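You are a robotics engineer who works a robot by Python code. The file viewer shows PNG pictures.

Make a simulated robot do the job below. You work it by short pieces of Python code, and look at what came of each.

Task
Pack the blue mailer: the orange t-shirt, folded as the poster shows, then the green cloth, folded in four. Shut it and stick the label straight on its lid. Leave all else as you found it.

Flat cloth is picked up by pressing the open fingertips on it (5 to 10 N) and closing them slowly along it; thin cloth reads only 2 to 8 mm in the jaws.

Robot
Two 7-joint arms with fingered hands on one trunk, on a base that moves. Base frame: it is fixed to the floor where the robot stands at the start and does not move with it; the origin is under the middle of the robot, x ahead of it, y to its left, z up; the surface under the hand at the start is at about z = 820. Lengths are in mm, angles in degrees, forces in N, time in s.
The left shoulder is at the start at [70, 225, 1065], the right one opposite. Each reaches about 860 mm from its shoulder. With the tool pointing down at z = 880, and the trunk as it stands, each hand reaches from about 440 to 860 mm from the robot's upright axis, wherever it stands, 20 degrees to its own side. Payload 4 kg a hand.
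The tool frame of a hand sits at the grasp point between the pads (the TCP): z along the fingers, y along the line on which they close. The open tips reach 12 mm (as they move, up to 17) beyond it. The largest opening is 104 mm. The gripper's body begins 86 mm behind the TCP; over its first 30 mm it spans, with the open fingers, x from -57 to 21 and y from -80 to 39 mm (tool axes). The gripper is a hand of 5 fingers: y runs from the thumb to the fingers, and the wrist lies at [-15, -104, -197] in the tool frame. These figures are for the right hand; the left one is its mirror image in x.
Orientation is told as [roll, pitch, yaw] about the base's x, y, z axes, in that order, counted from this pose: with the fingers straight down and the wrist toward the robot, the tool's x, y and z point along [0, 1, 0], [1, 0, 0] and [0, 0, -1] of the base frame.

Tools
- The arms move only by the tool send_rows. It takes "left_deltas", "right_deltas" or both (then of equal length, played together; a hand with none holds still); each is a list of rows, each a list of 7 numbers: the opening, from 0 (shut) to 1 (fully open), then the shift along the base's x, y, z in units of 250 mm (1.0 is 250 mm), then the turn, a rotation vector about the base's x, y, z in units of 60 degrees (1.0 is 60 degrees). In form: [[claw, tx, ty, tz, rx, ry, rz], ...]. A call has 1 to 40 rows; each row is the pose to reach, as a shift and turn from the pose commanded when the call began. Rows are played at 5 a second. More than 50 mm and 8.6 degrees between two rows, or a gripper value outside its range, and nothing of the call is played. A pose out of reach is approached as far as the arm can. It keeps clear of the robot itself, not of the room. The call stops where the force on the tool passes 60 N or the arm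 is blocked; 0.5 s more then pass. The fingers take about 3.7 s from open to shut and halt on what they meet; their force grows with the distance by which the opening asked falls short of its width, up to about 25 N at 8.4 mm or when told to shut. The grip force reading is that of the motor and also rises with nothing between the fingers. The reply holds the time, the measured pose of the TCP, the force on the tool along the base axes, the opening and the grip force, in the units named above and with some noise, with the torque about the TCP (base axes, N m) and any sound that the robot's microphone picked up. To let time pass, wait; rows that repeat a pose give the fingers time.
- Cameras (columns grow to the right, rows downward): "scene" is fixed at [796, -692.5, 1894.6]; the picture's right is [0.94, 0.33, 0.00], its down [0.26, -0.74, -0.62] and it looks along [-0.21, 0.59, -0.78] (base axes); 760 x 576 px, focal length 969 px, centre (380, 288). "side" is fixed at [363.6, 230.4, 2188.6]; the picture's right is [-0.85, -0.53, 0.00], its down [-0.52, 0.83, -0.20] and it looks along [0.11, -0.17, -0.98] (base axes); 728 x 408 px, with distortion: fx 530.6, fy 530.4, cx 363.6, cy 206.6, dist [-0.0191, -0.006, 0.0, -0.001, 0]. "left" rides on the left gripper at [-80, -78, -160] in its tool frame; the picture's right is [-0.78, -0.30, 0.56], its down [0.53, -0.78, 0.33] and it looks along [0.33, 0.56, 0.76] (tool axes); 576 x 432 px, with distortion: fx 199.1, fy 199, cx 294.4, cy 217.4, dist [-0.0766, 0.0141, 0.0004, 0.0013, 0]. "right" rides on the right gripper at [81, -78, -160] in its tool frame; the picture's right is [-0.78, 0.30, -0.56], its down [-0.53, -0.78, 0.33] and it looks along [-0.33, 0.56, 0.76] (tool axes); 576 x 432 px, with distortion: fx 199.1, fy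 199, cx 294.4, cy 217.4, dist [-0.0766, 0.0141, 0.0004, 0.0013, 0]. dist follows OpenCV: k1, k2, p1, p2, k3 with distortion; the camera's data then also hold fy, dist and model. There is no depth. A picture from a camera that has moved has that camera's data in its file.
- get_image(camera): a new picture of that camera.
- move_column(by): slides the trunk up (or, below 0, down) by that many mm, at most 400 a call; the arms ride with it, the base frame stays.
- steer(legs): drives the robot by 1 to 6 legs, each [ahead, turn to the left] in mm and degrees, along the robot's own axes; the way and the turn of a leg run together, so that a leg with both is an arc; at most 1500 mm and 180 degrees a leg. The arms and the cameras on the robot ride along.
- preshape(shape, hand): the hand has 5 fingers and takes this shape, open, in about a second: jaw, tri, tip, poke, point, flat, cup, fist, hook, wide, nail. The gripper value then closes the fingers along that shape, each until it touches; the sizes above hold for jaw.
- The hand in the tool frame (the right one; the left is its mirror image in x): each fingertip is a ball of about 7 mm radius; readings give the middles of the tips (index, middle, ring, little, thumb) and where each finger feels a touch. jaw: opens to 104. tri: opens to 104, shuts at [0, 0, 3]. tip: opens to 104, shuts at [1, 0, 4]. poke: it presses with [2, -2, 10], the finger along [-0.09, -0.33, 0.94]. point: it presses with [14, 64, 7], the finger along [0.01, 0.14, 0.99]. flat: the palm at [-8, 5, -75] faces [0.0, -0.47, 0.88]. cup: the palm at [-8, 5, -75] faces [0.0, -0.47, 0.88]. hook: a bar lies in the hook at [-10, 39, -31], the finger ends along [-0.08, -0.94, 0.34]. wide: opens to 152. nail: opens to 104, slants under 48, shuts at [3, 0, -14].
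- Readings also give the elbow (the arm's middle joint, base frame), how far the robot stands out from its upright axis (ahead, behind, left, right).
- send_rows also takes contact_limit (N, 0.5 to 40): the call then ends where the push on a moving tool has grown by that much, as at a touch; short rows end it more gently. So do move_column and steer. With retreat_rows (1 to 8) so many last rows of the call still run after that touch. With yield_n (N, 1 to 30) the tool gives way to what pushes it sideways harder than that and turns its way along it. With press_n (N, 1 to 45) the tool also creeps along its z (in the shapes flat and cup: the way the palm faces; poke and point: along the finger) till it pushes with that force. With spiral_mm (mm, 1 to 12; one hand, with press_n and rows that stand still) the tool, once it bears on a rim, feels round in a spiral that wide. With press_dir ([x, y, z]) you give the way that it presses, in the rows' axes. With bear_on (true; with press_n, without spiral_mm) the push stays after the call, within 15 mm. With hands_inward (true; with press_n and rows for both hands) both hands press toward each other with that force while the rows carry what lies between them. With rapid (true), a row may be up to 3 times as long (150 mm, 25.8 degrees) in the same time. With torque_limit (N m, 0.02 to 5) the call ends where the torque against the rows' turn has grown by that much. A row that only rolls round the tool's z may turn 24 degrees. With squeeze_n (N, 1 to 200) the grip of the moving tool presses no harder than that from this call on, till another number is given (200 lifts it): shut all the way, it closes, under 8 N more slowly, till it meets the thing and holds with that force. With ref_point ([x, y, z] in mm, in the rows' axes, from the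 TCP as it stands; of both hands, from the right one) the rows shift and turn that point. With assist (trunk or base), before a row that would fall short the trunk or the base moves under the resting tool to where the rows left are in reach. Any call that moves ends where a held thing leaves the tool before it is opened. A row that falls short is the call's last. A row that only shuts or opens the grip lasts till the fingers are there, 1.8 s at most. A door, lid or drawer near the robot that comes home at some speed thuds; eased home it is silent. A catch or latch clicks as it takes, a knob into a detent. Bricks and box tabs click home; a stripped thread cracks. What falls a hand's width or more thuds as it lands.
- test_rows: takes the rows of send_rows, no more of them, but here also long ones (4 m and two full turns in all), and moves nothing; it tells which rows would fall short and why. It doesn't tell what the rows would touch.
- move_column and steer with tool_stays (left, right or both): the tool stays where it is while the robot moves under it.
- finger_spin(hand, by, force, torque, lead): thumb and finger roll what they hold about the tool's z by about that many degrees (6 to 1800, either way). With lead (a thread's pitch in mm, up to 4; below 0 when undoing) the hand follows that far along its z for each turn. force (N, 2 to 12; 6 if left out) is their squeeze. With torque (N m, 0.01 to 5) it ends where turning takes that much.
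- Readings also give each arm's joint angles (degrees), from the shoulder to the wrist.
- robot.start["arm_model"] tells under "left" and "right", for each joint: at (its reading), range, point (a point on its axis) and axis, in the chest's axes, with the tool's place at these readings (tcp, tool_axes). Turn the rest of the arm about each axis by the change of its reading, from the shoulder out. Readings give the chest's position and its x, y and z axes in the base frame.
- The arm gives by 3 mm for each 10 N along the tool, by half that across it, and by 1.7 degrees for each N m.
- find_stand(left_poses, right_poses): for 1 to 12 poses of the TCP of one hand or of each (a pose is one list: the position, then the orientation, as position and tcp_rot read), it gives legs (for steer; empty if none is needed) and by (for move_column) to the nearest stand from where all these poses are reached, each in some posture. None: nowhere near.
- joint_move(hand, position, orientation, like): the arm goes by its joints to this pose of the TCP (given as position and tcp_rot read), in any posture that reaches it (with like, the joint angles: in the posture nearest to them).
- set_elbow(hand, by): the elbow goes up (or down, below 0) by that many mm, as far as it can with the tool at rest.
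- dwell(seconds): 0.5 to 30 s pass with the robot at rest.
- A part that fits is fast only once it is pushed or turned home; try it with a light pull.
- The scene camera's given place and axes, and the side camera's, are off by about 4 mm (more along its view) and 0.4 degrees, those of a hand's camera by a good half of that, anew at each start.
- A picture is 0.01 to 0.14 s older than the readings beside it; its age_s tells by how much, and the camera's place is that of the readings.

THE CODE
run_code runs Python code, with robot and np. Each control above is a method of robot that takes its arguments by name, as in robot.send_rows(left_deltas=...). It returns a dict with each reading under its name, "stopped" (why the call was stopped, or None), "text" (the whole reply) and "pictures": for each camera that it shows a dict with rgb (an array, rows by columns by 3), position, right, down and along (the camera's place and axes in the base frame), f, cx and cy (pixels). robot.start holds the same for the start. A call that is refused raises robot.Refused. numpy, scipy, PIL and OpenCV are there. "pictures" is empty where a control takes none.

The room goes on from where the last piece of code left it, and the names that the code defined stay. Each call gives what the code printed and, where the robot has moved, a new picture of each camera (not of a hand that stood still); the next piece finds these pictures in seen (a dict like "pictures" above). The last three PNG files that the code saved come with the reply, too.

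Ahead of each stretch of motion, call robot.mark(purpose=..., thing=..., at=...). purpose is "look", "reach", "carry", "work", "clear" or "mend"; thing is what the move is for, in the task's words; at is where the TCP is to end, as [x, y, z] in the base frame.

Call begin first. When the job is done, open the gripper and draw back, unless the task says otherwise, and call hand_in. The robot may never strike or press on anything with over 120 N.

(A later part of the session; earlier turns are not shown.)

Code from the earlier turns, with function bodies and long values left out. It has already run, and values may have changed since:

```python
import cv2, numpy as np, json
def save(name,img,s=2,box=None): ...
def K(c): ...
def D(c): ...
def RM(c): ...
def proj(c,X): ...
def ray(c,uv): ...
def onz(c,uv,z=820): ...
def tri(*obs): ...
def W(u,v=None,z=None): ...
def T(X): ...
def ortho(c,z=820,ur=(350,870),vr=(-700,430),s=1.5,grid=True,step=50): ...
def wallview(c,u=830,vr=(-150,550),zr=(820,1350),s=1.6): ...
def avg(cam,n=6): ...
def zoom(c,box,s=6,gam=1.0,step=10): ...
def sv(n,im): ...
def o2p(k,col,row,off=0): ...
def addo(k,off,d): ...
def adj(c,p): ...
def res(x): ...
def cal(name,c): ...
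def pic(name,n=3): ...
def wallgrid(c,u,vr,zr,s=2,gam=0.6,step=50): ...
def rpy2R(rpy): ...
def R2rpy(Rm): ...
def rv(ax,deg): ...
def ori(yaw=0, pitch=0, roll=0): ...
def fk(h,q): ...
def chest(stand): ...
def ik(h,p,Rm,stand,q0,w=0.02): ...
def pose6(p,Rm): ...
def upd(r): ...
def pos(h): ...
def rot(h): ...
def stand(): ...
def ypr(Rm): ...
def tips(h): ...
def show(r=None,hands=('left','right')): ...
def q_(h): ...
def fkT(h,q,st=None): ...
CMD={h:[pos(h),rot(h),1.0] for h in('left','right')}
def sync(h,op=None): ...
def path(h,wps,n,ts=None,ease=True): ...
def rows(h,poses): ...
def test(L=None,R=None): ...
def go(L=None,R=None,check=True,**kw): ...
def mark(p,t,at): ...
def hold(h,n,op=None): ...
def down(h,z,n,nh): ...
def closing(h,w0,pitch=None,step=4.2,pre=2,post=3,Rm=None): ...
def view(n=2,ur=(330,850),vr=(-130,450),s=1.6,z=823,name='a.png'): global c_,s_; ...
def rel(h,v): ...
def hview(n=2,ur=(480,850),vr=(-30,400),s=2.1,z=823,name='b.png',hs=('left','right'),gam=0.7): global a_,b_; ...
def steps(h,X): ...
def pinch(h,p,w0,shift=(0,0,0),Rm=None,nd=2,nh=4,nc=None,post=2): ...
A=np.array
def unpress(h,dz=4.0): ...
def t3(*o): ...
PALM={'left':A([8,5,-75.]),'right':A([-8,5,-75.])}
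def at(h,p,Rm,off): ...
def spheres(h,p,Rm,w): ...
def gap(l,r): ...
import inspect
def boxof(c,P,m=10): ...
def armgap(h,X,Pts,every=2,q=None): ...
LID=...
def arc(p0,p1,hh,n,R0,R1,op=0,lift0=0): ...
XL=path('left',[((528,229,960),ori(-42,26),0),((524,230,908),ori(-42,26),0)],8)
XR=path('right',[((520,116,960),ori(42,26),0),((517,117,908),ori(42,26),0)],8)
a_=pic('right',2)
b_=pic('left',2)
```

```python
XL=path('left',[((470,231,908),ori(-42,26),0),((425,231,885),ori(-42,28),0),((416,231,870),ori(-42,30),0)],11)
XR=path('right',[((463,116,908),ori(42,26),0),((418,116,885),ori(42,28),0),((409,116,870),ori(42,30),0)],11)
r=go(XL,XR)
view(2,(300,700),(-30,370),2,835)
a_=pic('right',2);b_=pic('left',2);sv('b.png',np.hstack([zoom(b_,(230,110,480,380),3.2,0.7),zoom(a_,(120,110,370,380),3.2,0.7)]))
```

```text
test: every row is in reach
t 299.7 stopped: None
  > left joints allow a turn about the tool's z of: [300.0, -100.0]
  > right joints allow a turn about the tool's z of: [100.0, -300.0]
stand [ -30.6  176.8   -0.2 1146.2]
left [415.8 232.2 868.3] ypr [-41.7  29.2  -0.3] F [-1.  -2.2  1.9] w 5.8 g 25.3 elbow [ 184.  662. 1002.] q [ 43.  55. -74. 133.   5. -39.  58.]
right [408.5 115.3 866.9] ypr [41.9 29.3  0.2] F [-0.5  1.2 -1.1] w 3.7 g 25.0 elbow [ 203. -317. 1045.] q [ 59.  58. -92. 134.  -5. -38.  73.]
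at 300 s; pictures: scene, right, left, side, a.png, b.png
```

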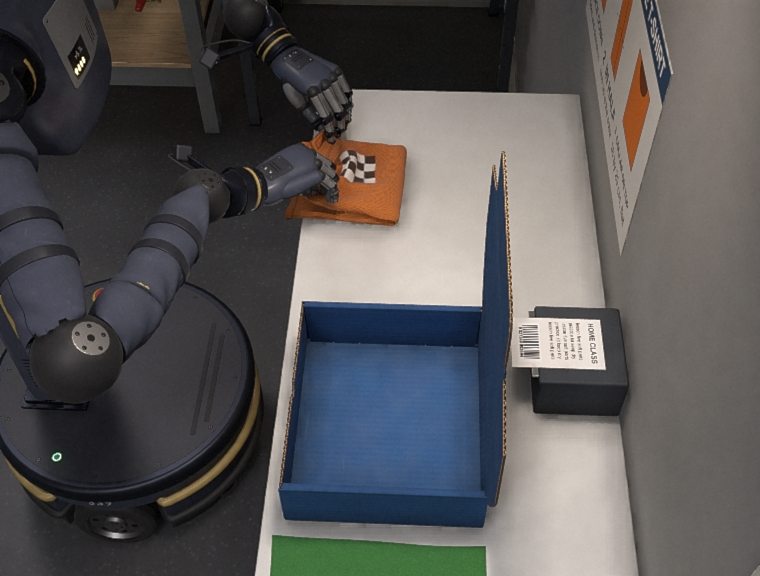

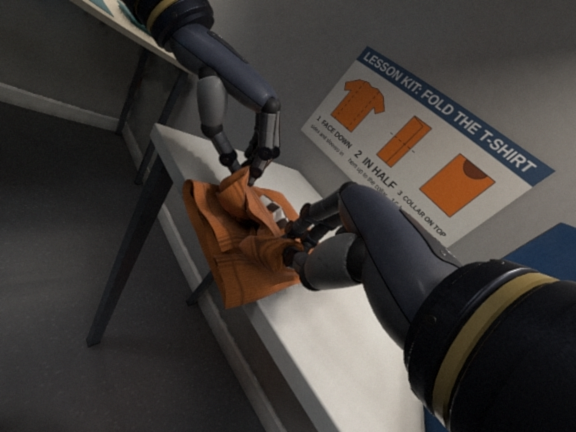

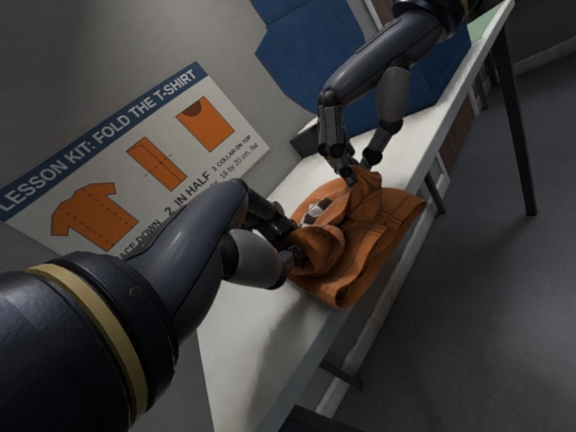

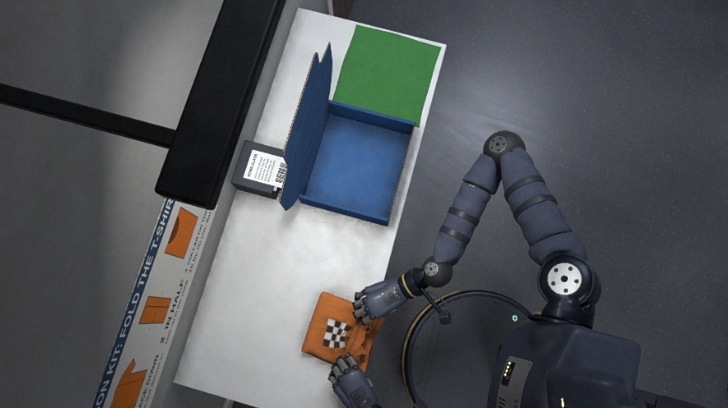

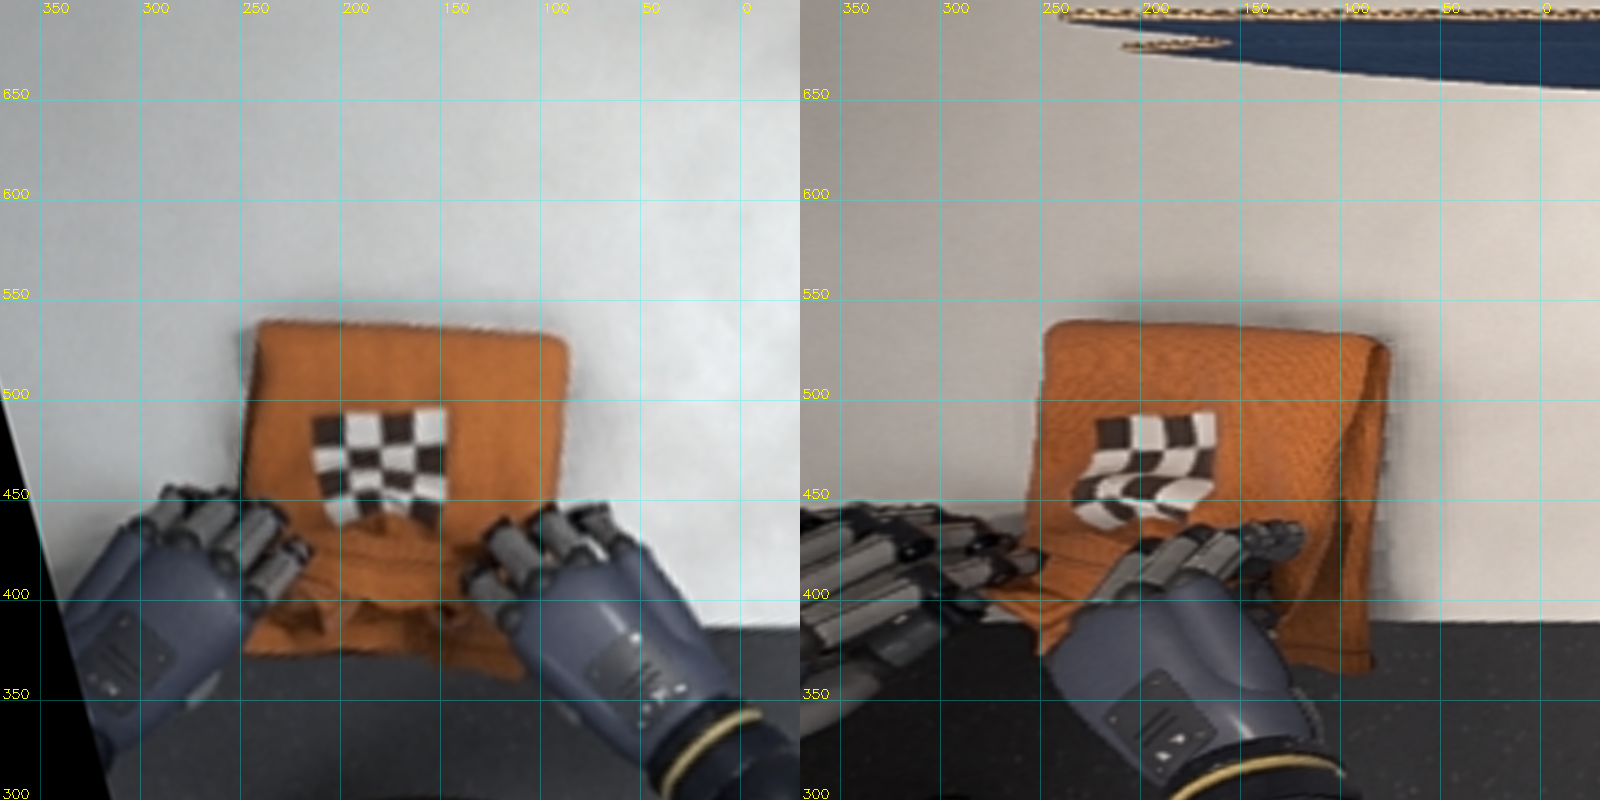

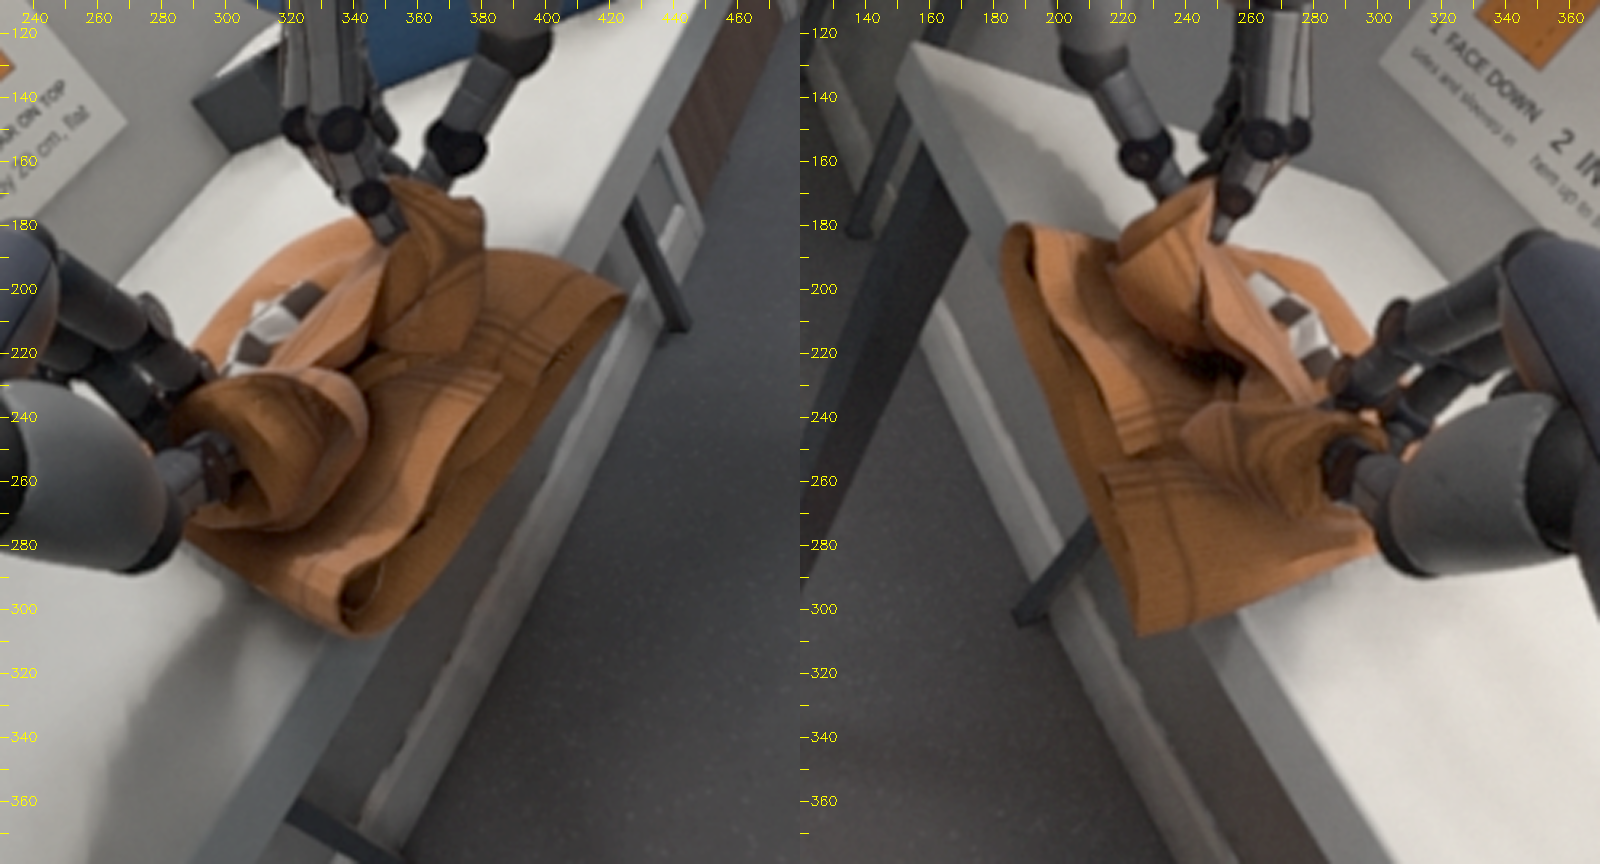

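```python
mark('clear','orange t-shirt',(345,95,900))
def rel(h,p,sg):
    p=A(p,float)
    return path(h,[(p+[-14,0,-4],ori(-42*sg,26),0),(p+[-16,sg*1,-5],ori(-40*sg,22),12),(p+[-21,sg*3,-7],ori(-38*sg,16),24),(p+[-50,sg*7,-14],ori(-38*sg,8),30),(p+[-76,sg*10,-20],ori(-38*sg,2),32),(p+[-84,sg*16,5],ori(-40*sg,0),36),(p+[-60,sg*45,40],ori(-42*sg,0),40)],19,ts=[2,4.5,7,10.5,13.5,16,19],ease=False)
XL=rel('left',CMD['left'][0],1);XR=rel('right',CMD['right'][0],-1)
print(steps('left',XL),min(gap((a[0],a[1],a[2]*104),(b[0],b[1],b[2]*104))[0] for a,b in zip(XL,XR)))
r=go(XL,XR)
if r:
  view(2,(270,670),(-30,370),2,838)
  a_=pic('right',2);b_=pic('left',2);sv('b.png',np.hstack([zoom(b_,(230,110,480,380),3.2,0.7),zoom(a_,(120,110,370,380),3.2,0.7)]))
```

```text
(np.float64(21.7), np.float64(2.5)) 52.8
test: every row is in reach
t 304.1 stopped: None
  > left joints allow a turn about the tool's z of: [220.0, -110.0]
  > right joints allow a turn about the tool's z of: [10.0, -230.0]
stand [ -30.4  176.9   -0.2 1146.7]
left [356.4 276.9 908.1] ypr [-41.5  -0.3   0. ] F [0.1 0.2 0.6] w 39.0 g 0.1 elbow [ 231.  659. 1068.] q [ 66.  55. -74. 140.  53. -70.  44.]
right [349.4  70.4 907.4] ypr [42.  -0.8  0.2] F [-3.7  2.8 -1.3] w 38.2 g 0.0 elbow [ 234. -315. 1129.] q [ 85.  57. -95. 141.  54. -61.  50.]
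at 304 s; pictures: scene, right, left, side, a.png, b.png
```

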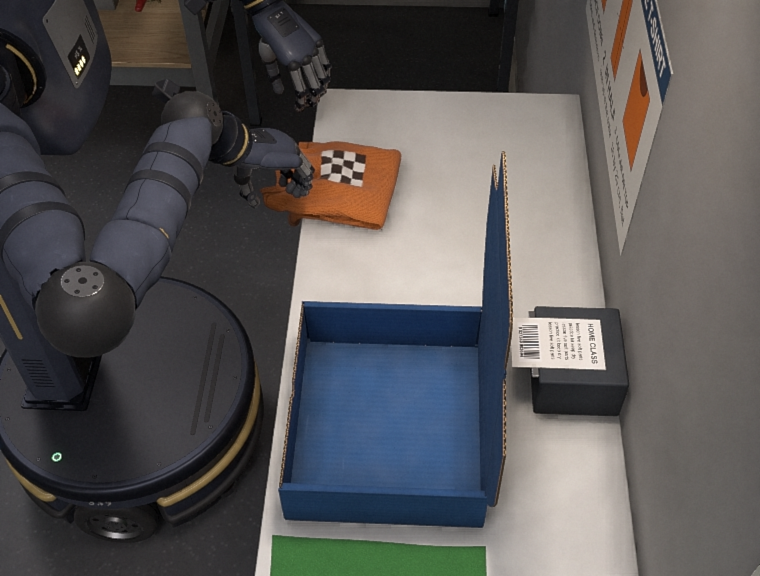

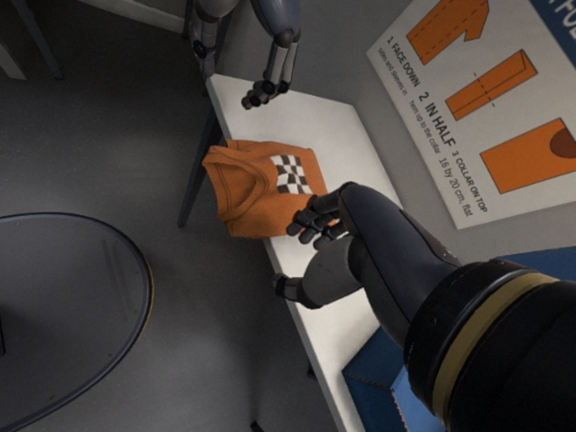

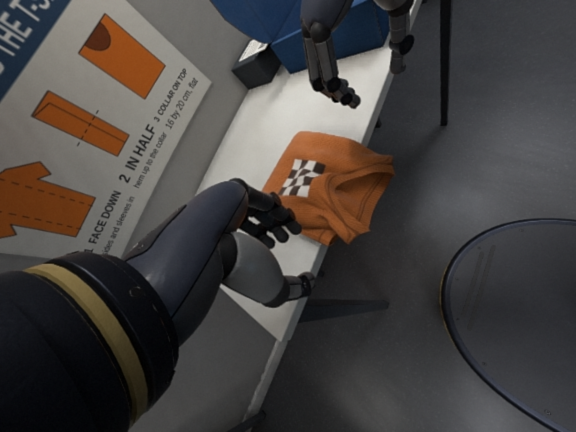

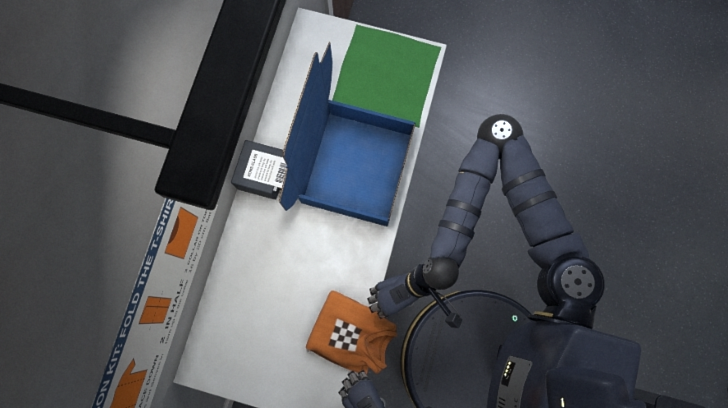

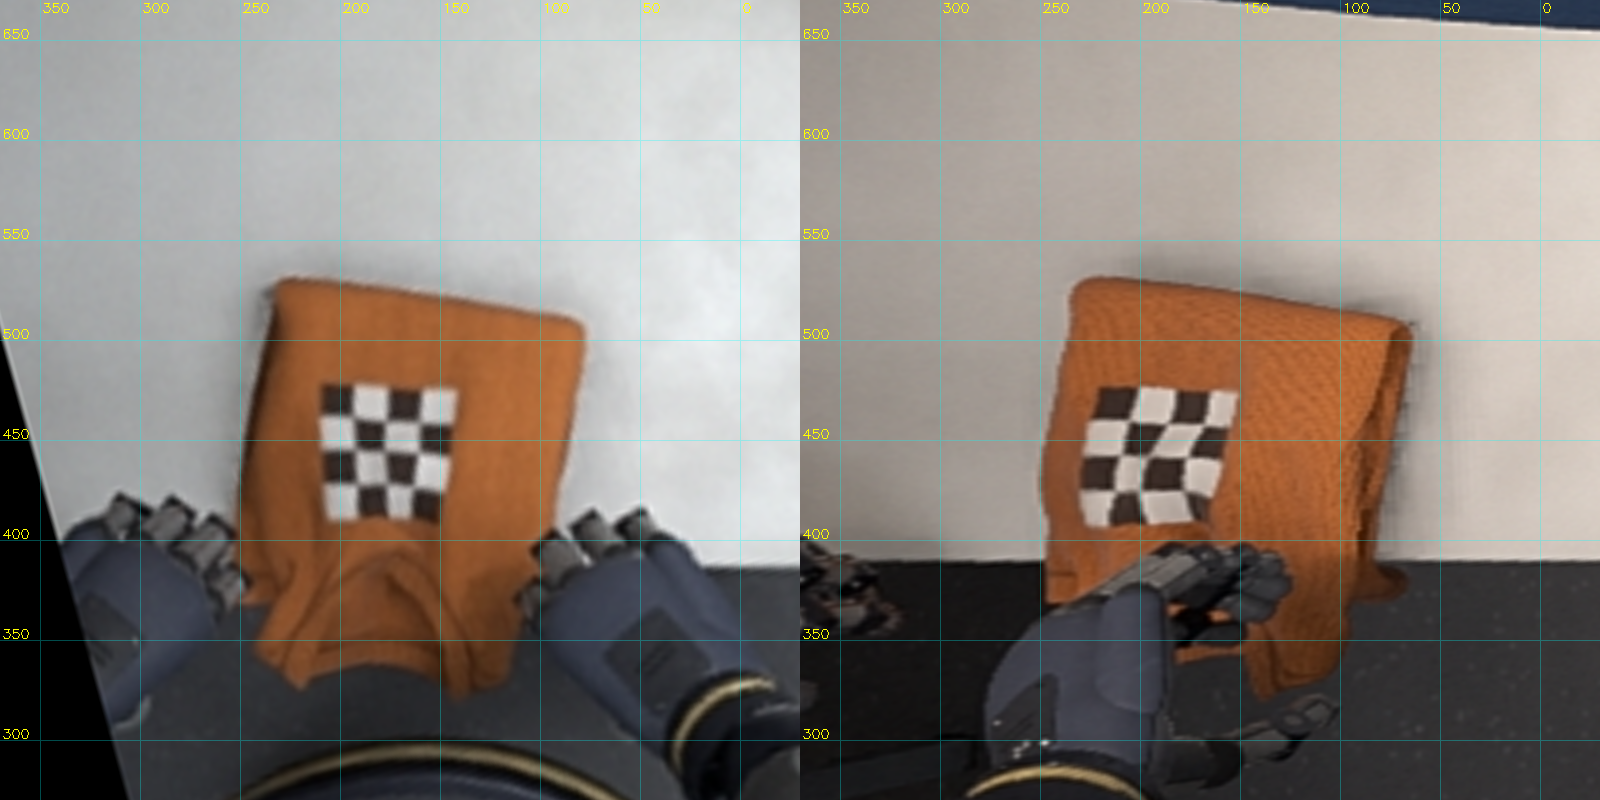

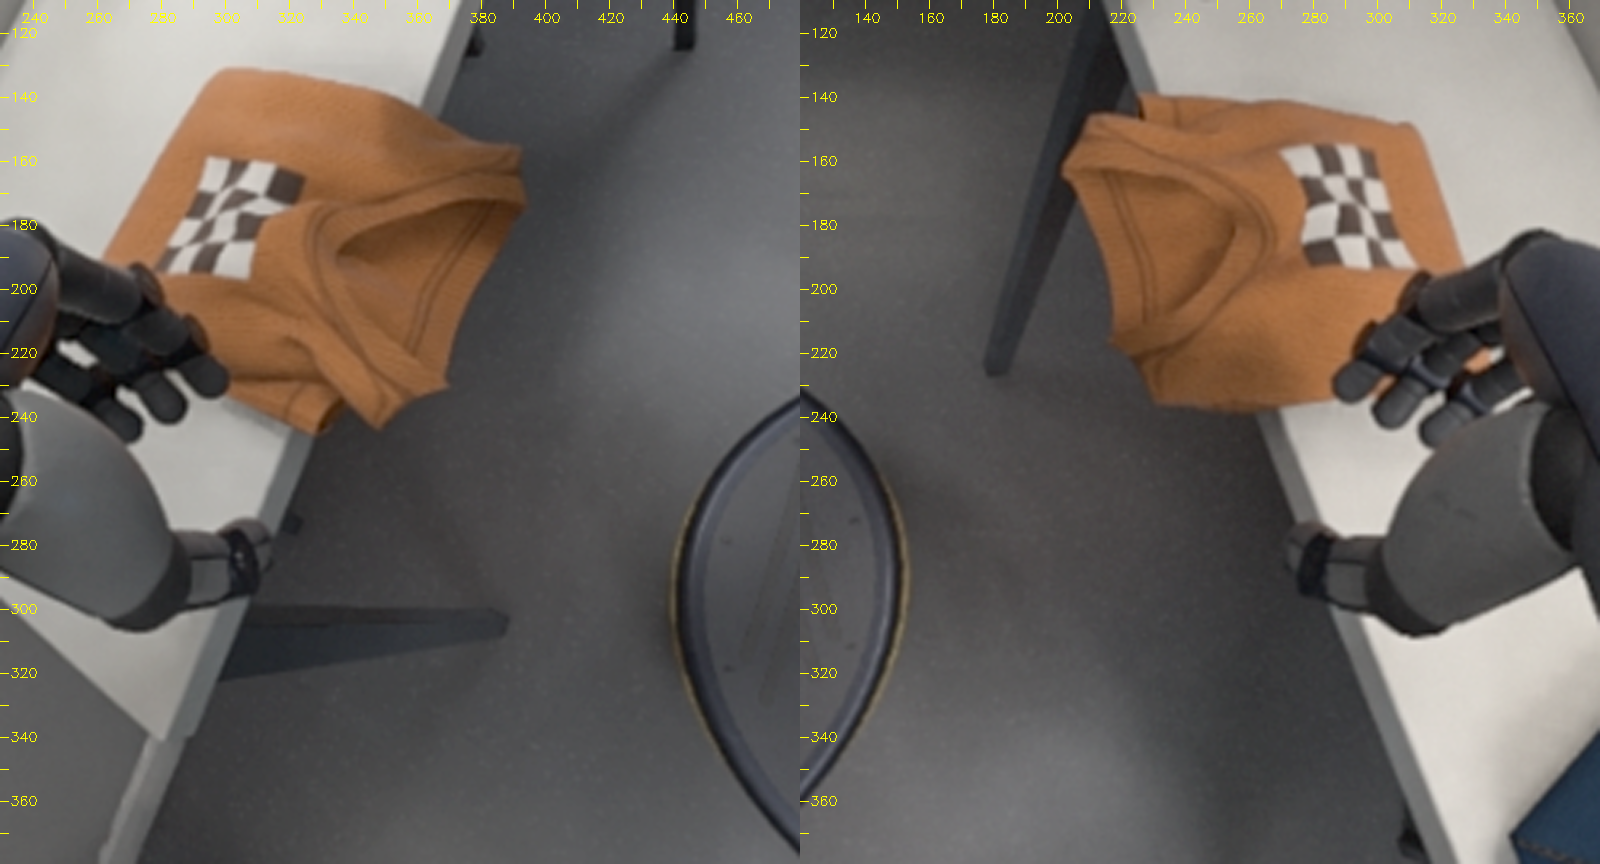

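```python
s_=pic('side',4);c_=pic('scene',4);a_=pic('right',4);b_=pic('left',4)
sv('a.png',np.hstack([zoom(c_,(255,135,410,240),6,0.7),cv2.resize(zoom(s_,(300,285,400,380),6,0.7),(663,630))]))
sv('b.png',zoom(a_,(195,130,335,245),8,0.7))
sv('c.png',zoom(b_,(255,122,402,252),8,0.7))
```

```text
at 304 s; pictures: a.png, b.png, c.png
```

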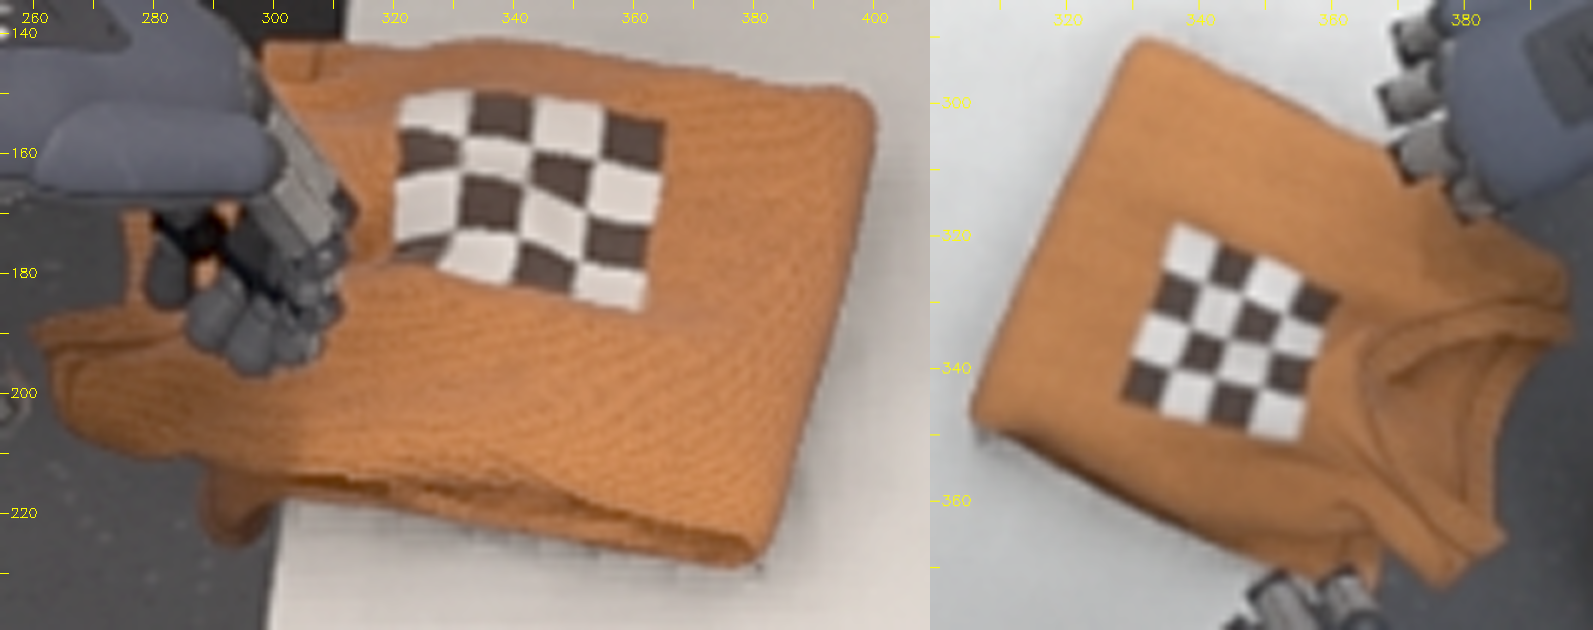

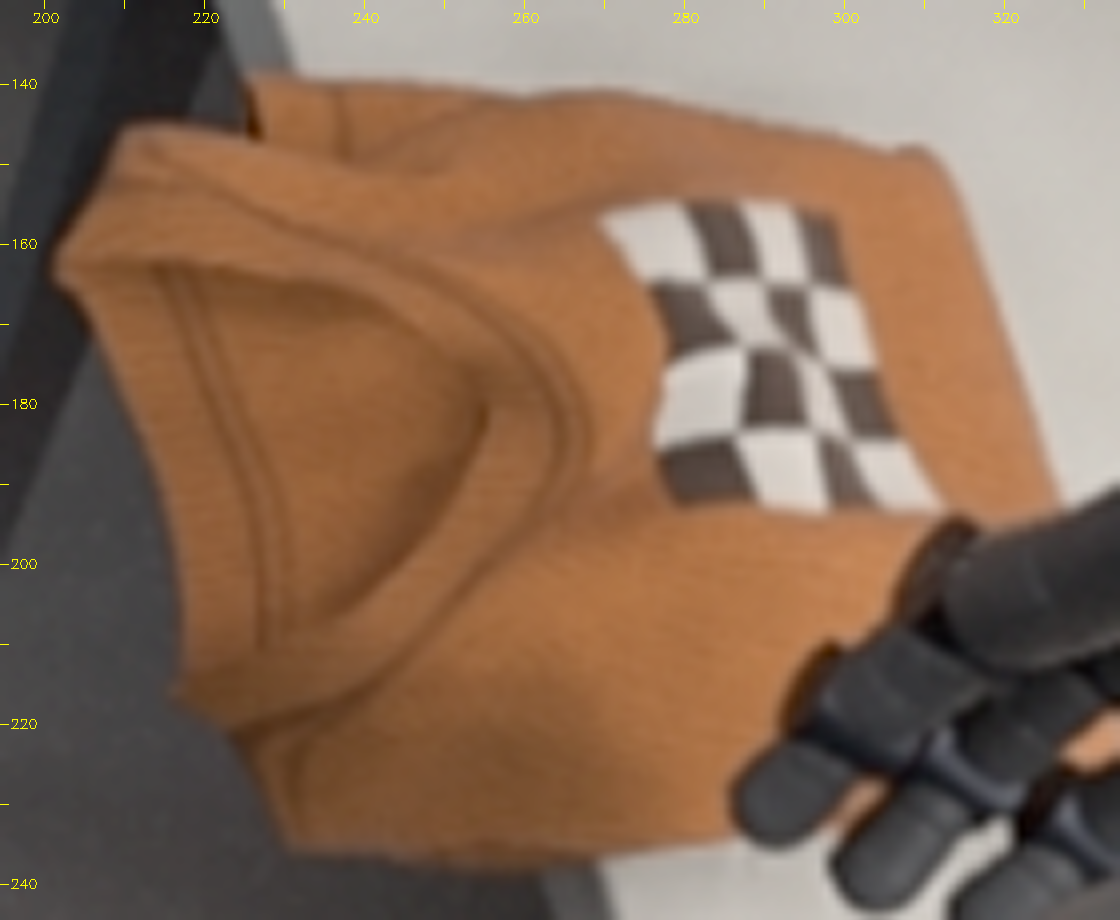

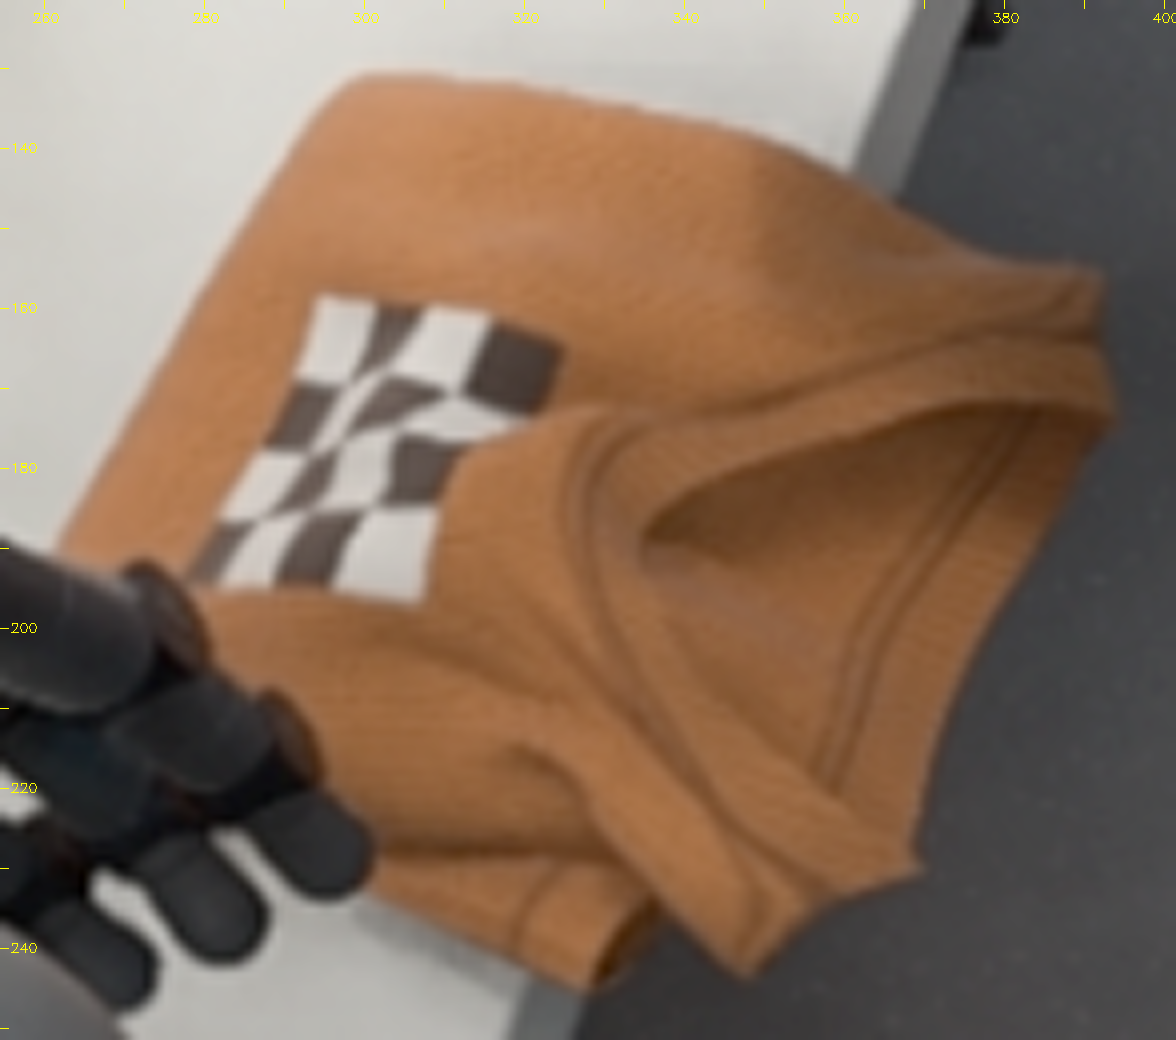

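```python
print('print corners')
t3((c_,(321,151)),(b_,(307,197)),(a_,(269.5,156.5)),(s_,(355,350.5)))
t3((c_,(365,155)),(a_,(298.5,157)),(s_,(328,345)))
t3((c_,(361.5,186)),(b_,(294.5,158.5)),(a_,(312,193.5)),(s_,(336.5,318)))
t3((c_,(319.5,178.5)),(b_,(325,165)),(a_,(279,192.5)),(s_,(361,329)))
print('neck front'); t3((b_,(334.5,188.5)),(a_,(255.5,180)))
print('L neck pt, L corner'); t3((b_,(370,230)),(a_,(201,162.5)),(s_,(386,365.5))); t3((b_,(348,243.5)),(a_,(210,146)),(s_,(377,373.5)))
print('R neck pt, R corner'); t3((b_,(394,173)),(a_,(215.5,216)),(c_,(259,190))); t3((b_,(392.5,155.5)),(a_,(230.5,236)),(c_,(264,203)))
print('hem L'); t3((b_,(328,245)),(a_,(225.5,139)),(c_,(298.5,142)))
print('hem R'); [print(z,T(onz(c_,(293,225),z))) for z in (790,800,810,820)]
```

```text
print corners
[409.5 204.  859.9] [0.6, 0.3, 1.0, 0.5]
[477.1 209.2 848.2] [0.4, 0.1, 0.3]
[474.6 141.1 848.1] [0.9, 1.4, 1.6, 0.5]
[409.2 151.  851.7] [2.0, 1.9, 1.9, 0.3]
neck front
[383.8 179.  843.9] [0.3, 0.3]
L neck pt, L corner
[324.8 219.3 829.7] [1.2, 1.1, 1.5]
[342.8 243.2 832.2] [1.0, 0.8, 0.9]
R neck pt, R corner
[318.3 142.6 833.9] [0.8, 1.1, 0.8]
[328.6 116.  831.8] [0.3, 0.8, 0.5]
hem L
[367.8 252.9 832.5] [0.4, 0.9, 0.9]
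hem R
790 [[369.9 111.3 790. ]]
800 [[371.7 102.3 800. ]]
810 [[373.4  93.2 810. ]]
820 [[375.2  84.1 820. ]]
at 304 s; pictures: none, as the robot has not moved
```

```python
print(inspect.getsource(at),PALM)
mark('work','orange t-shirt',(440,168,850))
r=robot.preshape(shape='flat',hand='right'); show(r,['right']); sync('right',1.0)
Rp=ori(48,28)
print(at('right',A([445,168,872.]),Rp,PALM['right']))
XR=path('right',[(at('right',A([415,130,935.]),ori(46,16),PALM['right']),ori(46,16),104),(at('right',A([445,168,866.]),Rp,PALM['right']),Rp,104)],12)
XL=path('left',[((325,315,885),ori(-45,28),52),((318,305,842),ori(-45,56),60)],12)
print(steps('right',XR),steps('left',XL))
r=go(XL,XR)
view(1,(270,670),(-30,370),2,838)
```

```text
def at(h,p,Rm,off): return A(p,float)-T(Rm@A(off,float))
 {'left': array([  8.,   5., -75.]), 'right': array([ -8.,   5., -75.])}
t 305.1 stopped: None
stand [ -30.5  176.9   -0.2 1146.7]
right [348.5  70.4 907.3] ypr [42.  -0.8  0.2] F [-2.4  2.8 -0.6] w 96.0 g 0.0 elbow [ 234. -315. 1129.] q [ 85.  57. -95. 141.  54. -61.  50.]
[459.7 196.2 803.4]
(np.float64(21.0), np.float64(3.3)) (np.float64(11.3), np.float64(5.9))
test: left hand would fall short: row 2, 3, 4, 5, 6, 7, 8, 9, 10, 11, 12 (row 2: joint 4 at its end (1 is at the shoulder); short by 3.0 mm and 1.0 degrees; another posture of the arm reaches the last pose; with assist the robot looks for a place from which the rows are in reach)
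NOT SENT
at 305 s; pictures: scene, right, side, a.png
```

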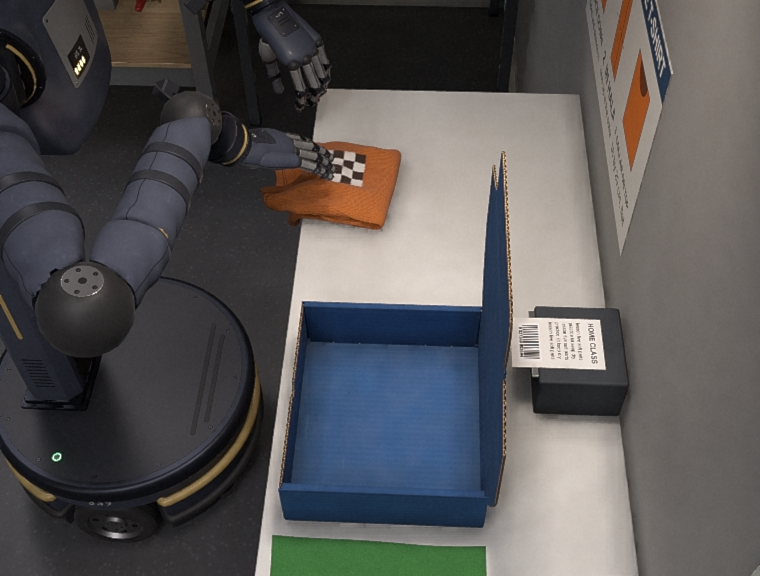

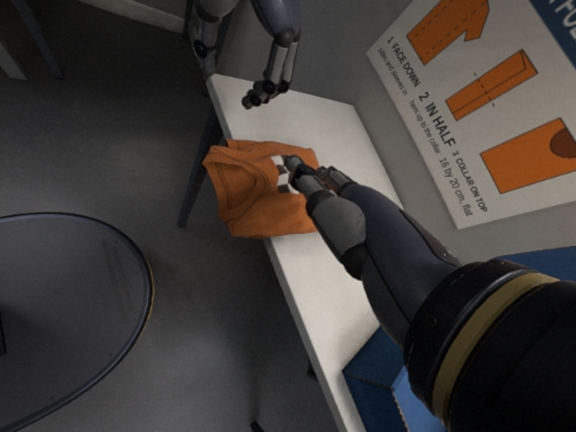

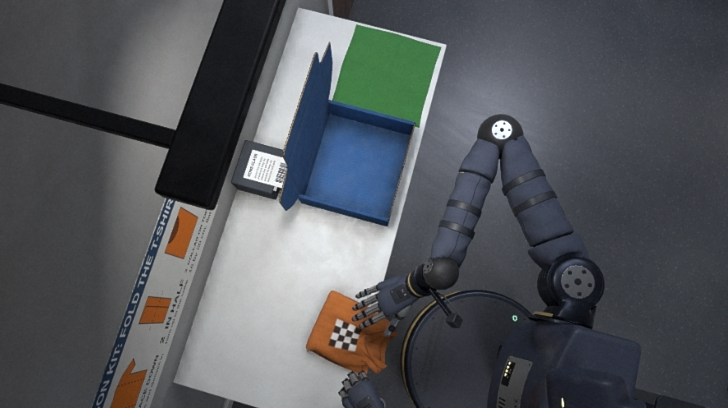

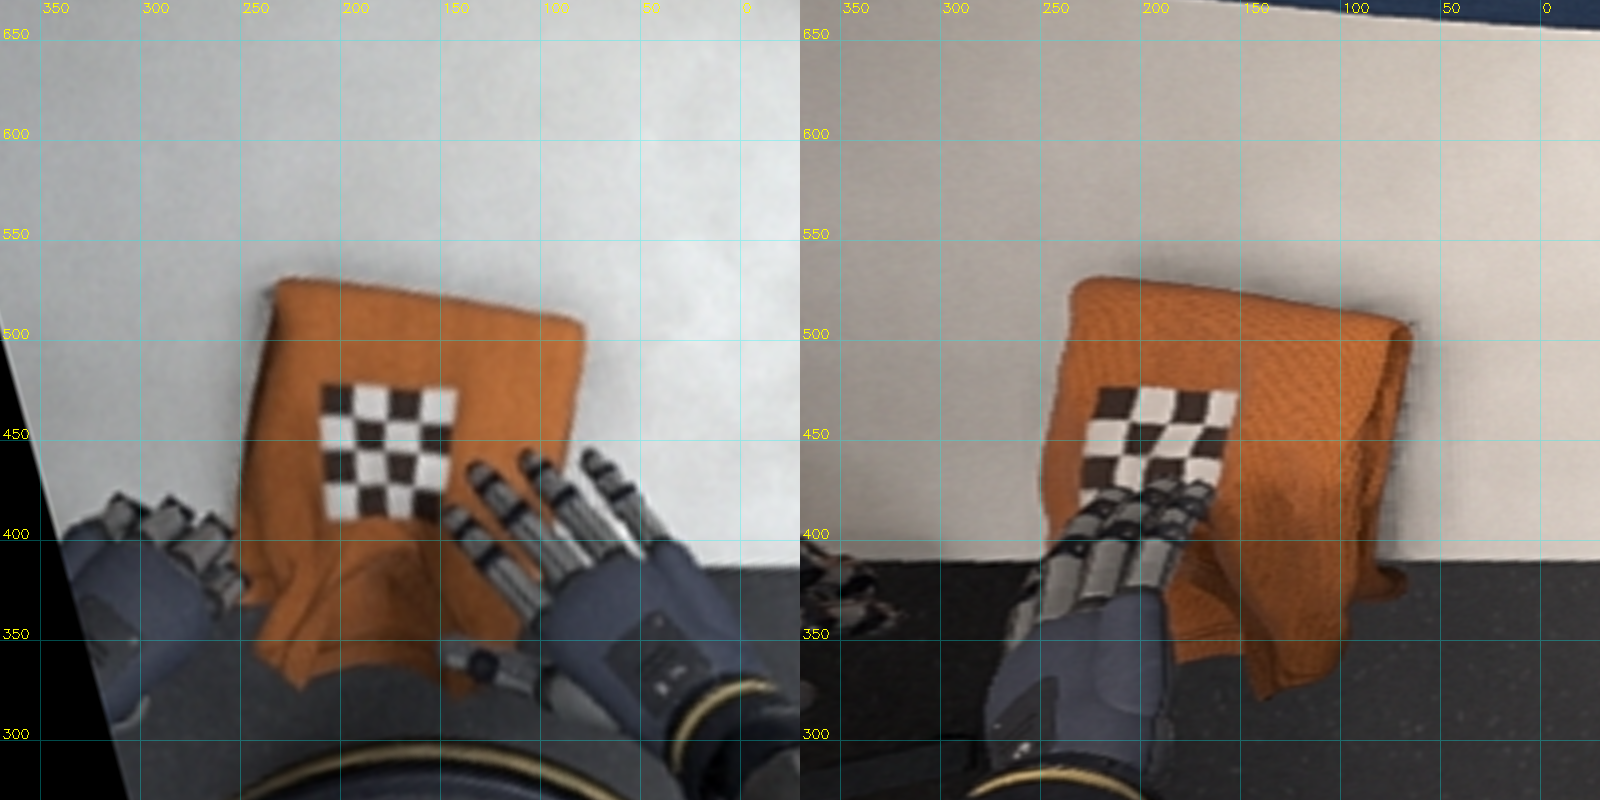

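```python
XL=path('left',[((358,312,862),ori(-44,4),44),((347,325,835),ori(-45,24),52),((332,305,830),ori(-45,54),60)],14)
print(steps('left',XL)); test(XL,None)
for pt in (45,55,65):
  for h,p,y in (('left',(372,232,826),-45),('right',(372,118,822),45)):
    q,e,pts=ik(h,A(p,float),ori(y,pt),stand(),q_(h)); print(h,pt,np.round(q),round(e,1),np.round(pts[3]),np.round(pts[5]))
  print(gap((A([372,232,826.]),ori(-45,pt),60),(A([372,118,822.]),ori(45,pt),60)),gap((A([372,232,826.]),ori(-45,pt),8),(A([372,118,822.]),ori(45,pt),8)))
```

```text
(np.float64(19.7), np.float64(5.6))
test: every row is in reach
left 45 [ -9.  43. -35. 128.   8. -10.  21.] 0.0 [ 20. 620. 900.] [232. 393. 892.]
right 45 [ -8.  45. -36. 127.   3.  -9.  27.] 0.0 [  22. -272.  903.] [232. -43. 888.]
(np.float64(49.6), 0, 0) (np.float64(75.6), 0, 0)
left 55 [-12.  41. -34. 122.  22.   6.   2.] 0.0 [  2. 610. 893.] [226. 399. 854.]
right 55 [  48.   56. -109.  121.  -87.  -47.  132.] 0.1 [ 181. -313. 1008.] [226. -49. 850.]
(np.float64(56.1), 0, 0) (np.float64(77.2), 0, 0)
left 65 [ -8.  44. -43. 115.  34.  25.  -9.] 0.0 [ 23. 620. 899.] [225. 400. 815.]
right 65 [  58.   48. -126.  114.  -93.  -67.  140.] 0.2 [ 227. -285. 1014.] [225. -50. 811.]
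(np.float64(63.7), 0, 0) (np.float64(79.2), 0, 0)
at 305 s; pictures: scene, side
```

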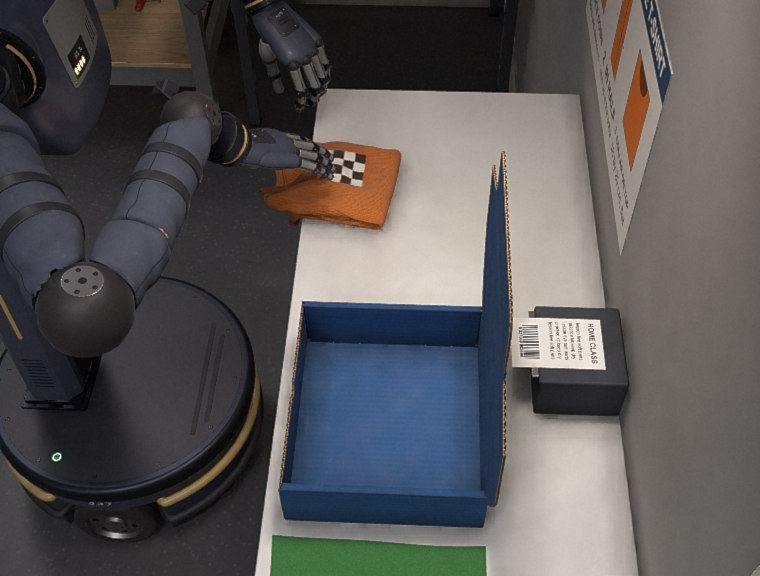

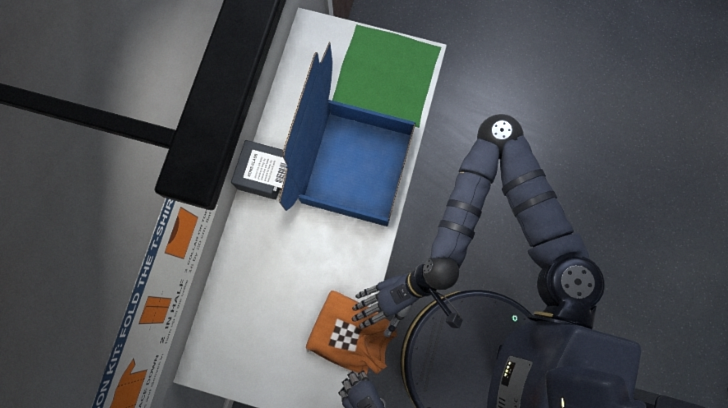

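```python
XL=path('left',[((358,312,862),ori(-44,4),44),((347,325,835),ori(-45,22),52),((335,305,832),ori(-45,44),62)],13)
XR=path('right',[(at('right',A([415,130,935.]),ori(46,16),PALM['right']),ori(46,16),104),(at('right',A([440,160,864.]),Rp,PALM['right']),Rp,104)],13)
r=go(XL,XR)
if r:
  p0=A([440,160,850.]); XR=path('right',[(at('right',p0,Rp,PALM['right']),Rp,104)],2); XR+=[XR[-1]]*6
  for i in range(1,7):
      Ri=ori(48+7*i/6,28); XR.append((at('right',p0+A([-5,3,0])*i/6,Ri,PALM['right']),Ri,1.0))
  r=go(R=XR,check=False,press_n=18,press_dir=[0,0,-1])
  print('palm z',pos('right')+T(rot('right')@PALM['right']))
  view(2,(270,670),(-30,370),2,832)
  a_=pic('right',2);b_=pic('left',2);sv('b.png',np.hstack([zoom(b_,(230,100,480,370),3.2,0.7),zoom(a_,(120,110,370,380),3.2,0.7)]))
```

```text
test: every row is in reach
t 308.2 stopped: None
  > left joints allow a turn about the tool's z of: [220.0, -70.0]
  > right joints allow a turn about the tool's z of: [120.0, -300.0]
stand [ -30.9  176.9   -0.2 1146.6]
left [335.4 306.6 829.3] ypr [-44.3  43.6  -0.4] F [-1.8 -2.1  0.4] w 60.5 g 0.1 elbow [-29. 670. 966.] q [-27.  56. -19. 132. -78.   0. 112.]
right [454.6 188.8 794.3] ypr [48.  27.9  0.1] F [-1.9  0.3 -0.3] w 96.0 g 0.0 elbow [ 246. -247.  983.] q [ 52.  40. -88. 112.  -1. -30.  63.]
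t 311.8 stopped: None
  > right joints allow a turn about the tool's z of: [130.0, -290.0]
stand [ -31.8  176.8   -0.2 1146.6]
right [447.8 193.6 768.8] ypr [54.2 27.9  0.9] F [ 2.2 -1.  16.5] w 96.0 g 0.0 elbow [ 249. -244.  983.] q [ 52.  40. -91. 107.  -0. -19.  61.]
palm z [437.3 163.4 837.3]
at 312 s; pictures: scene, right, left, side, a.png, b.png
```

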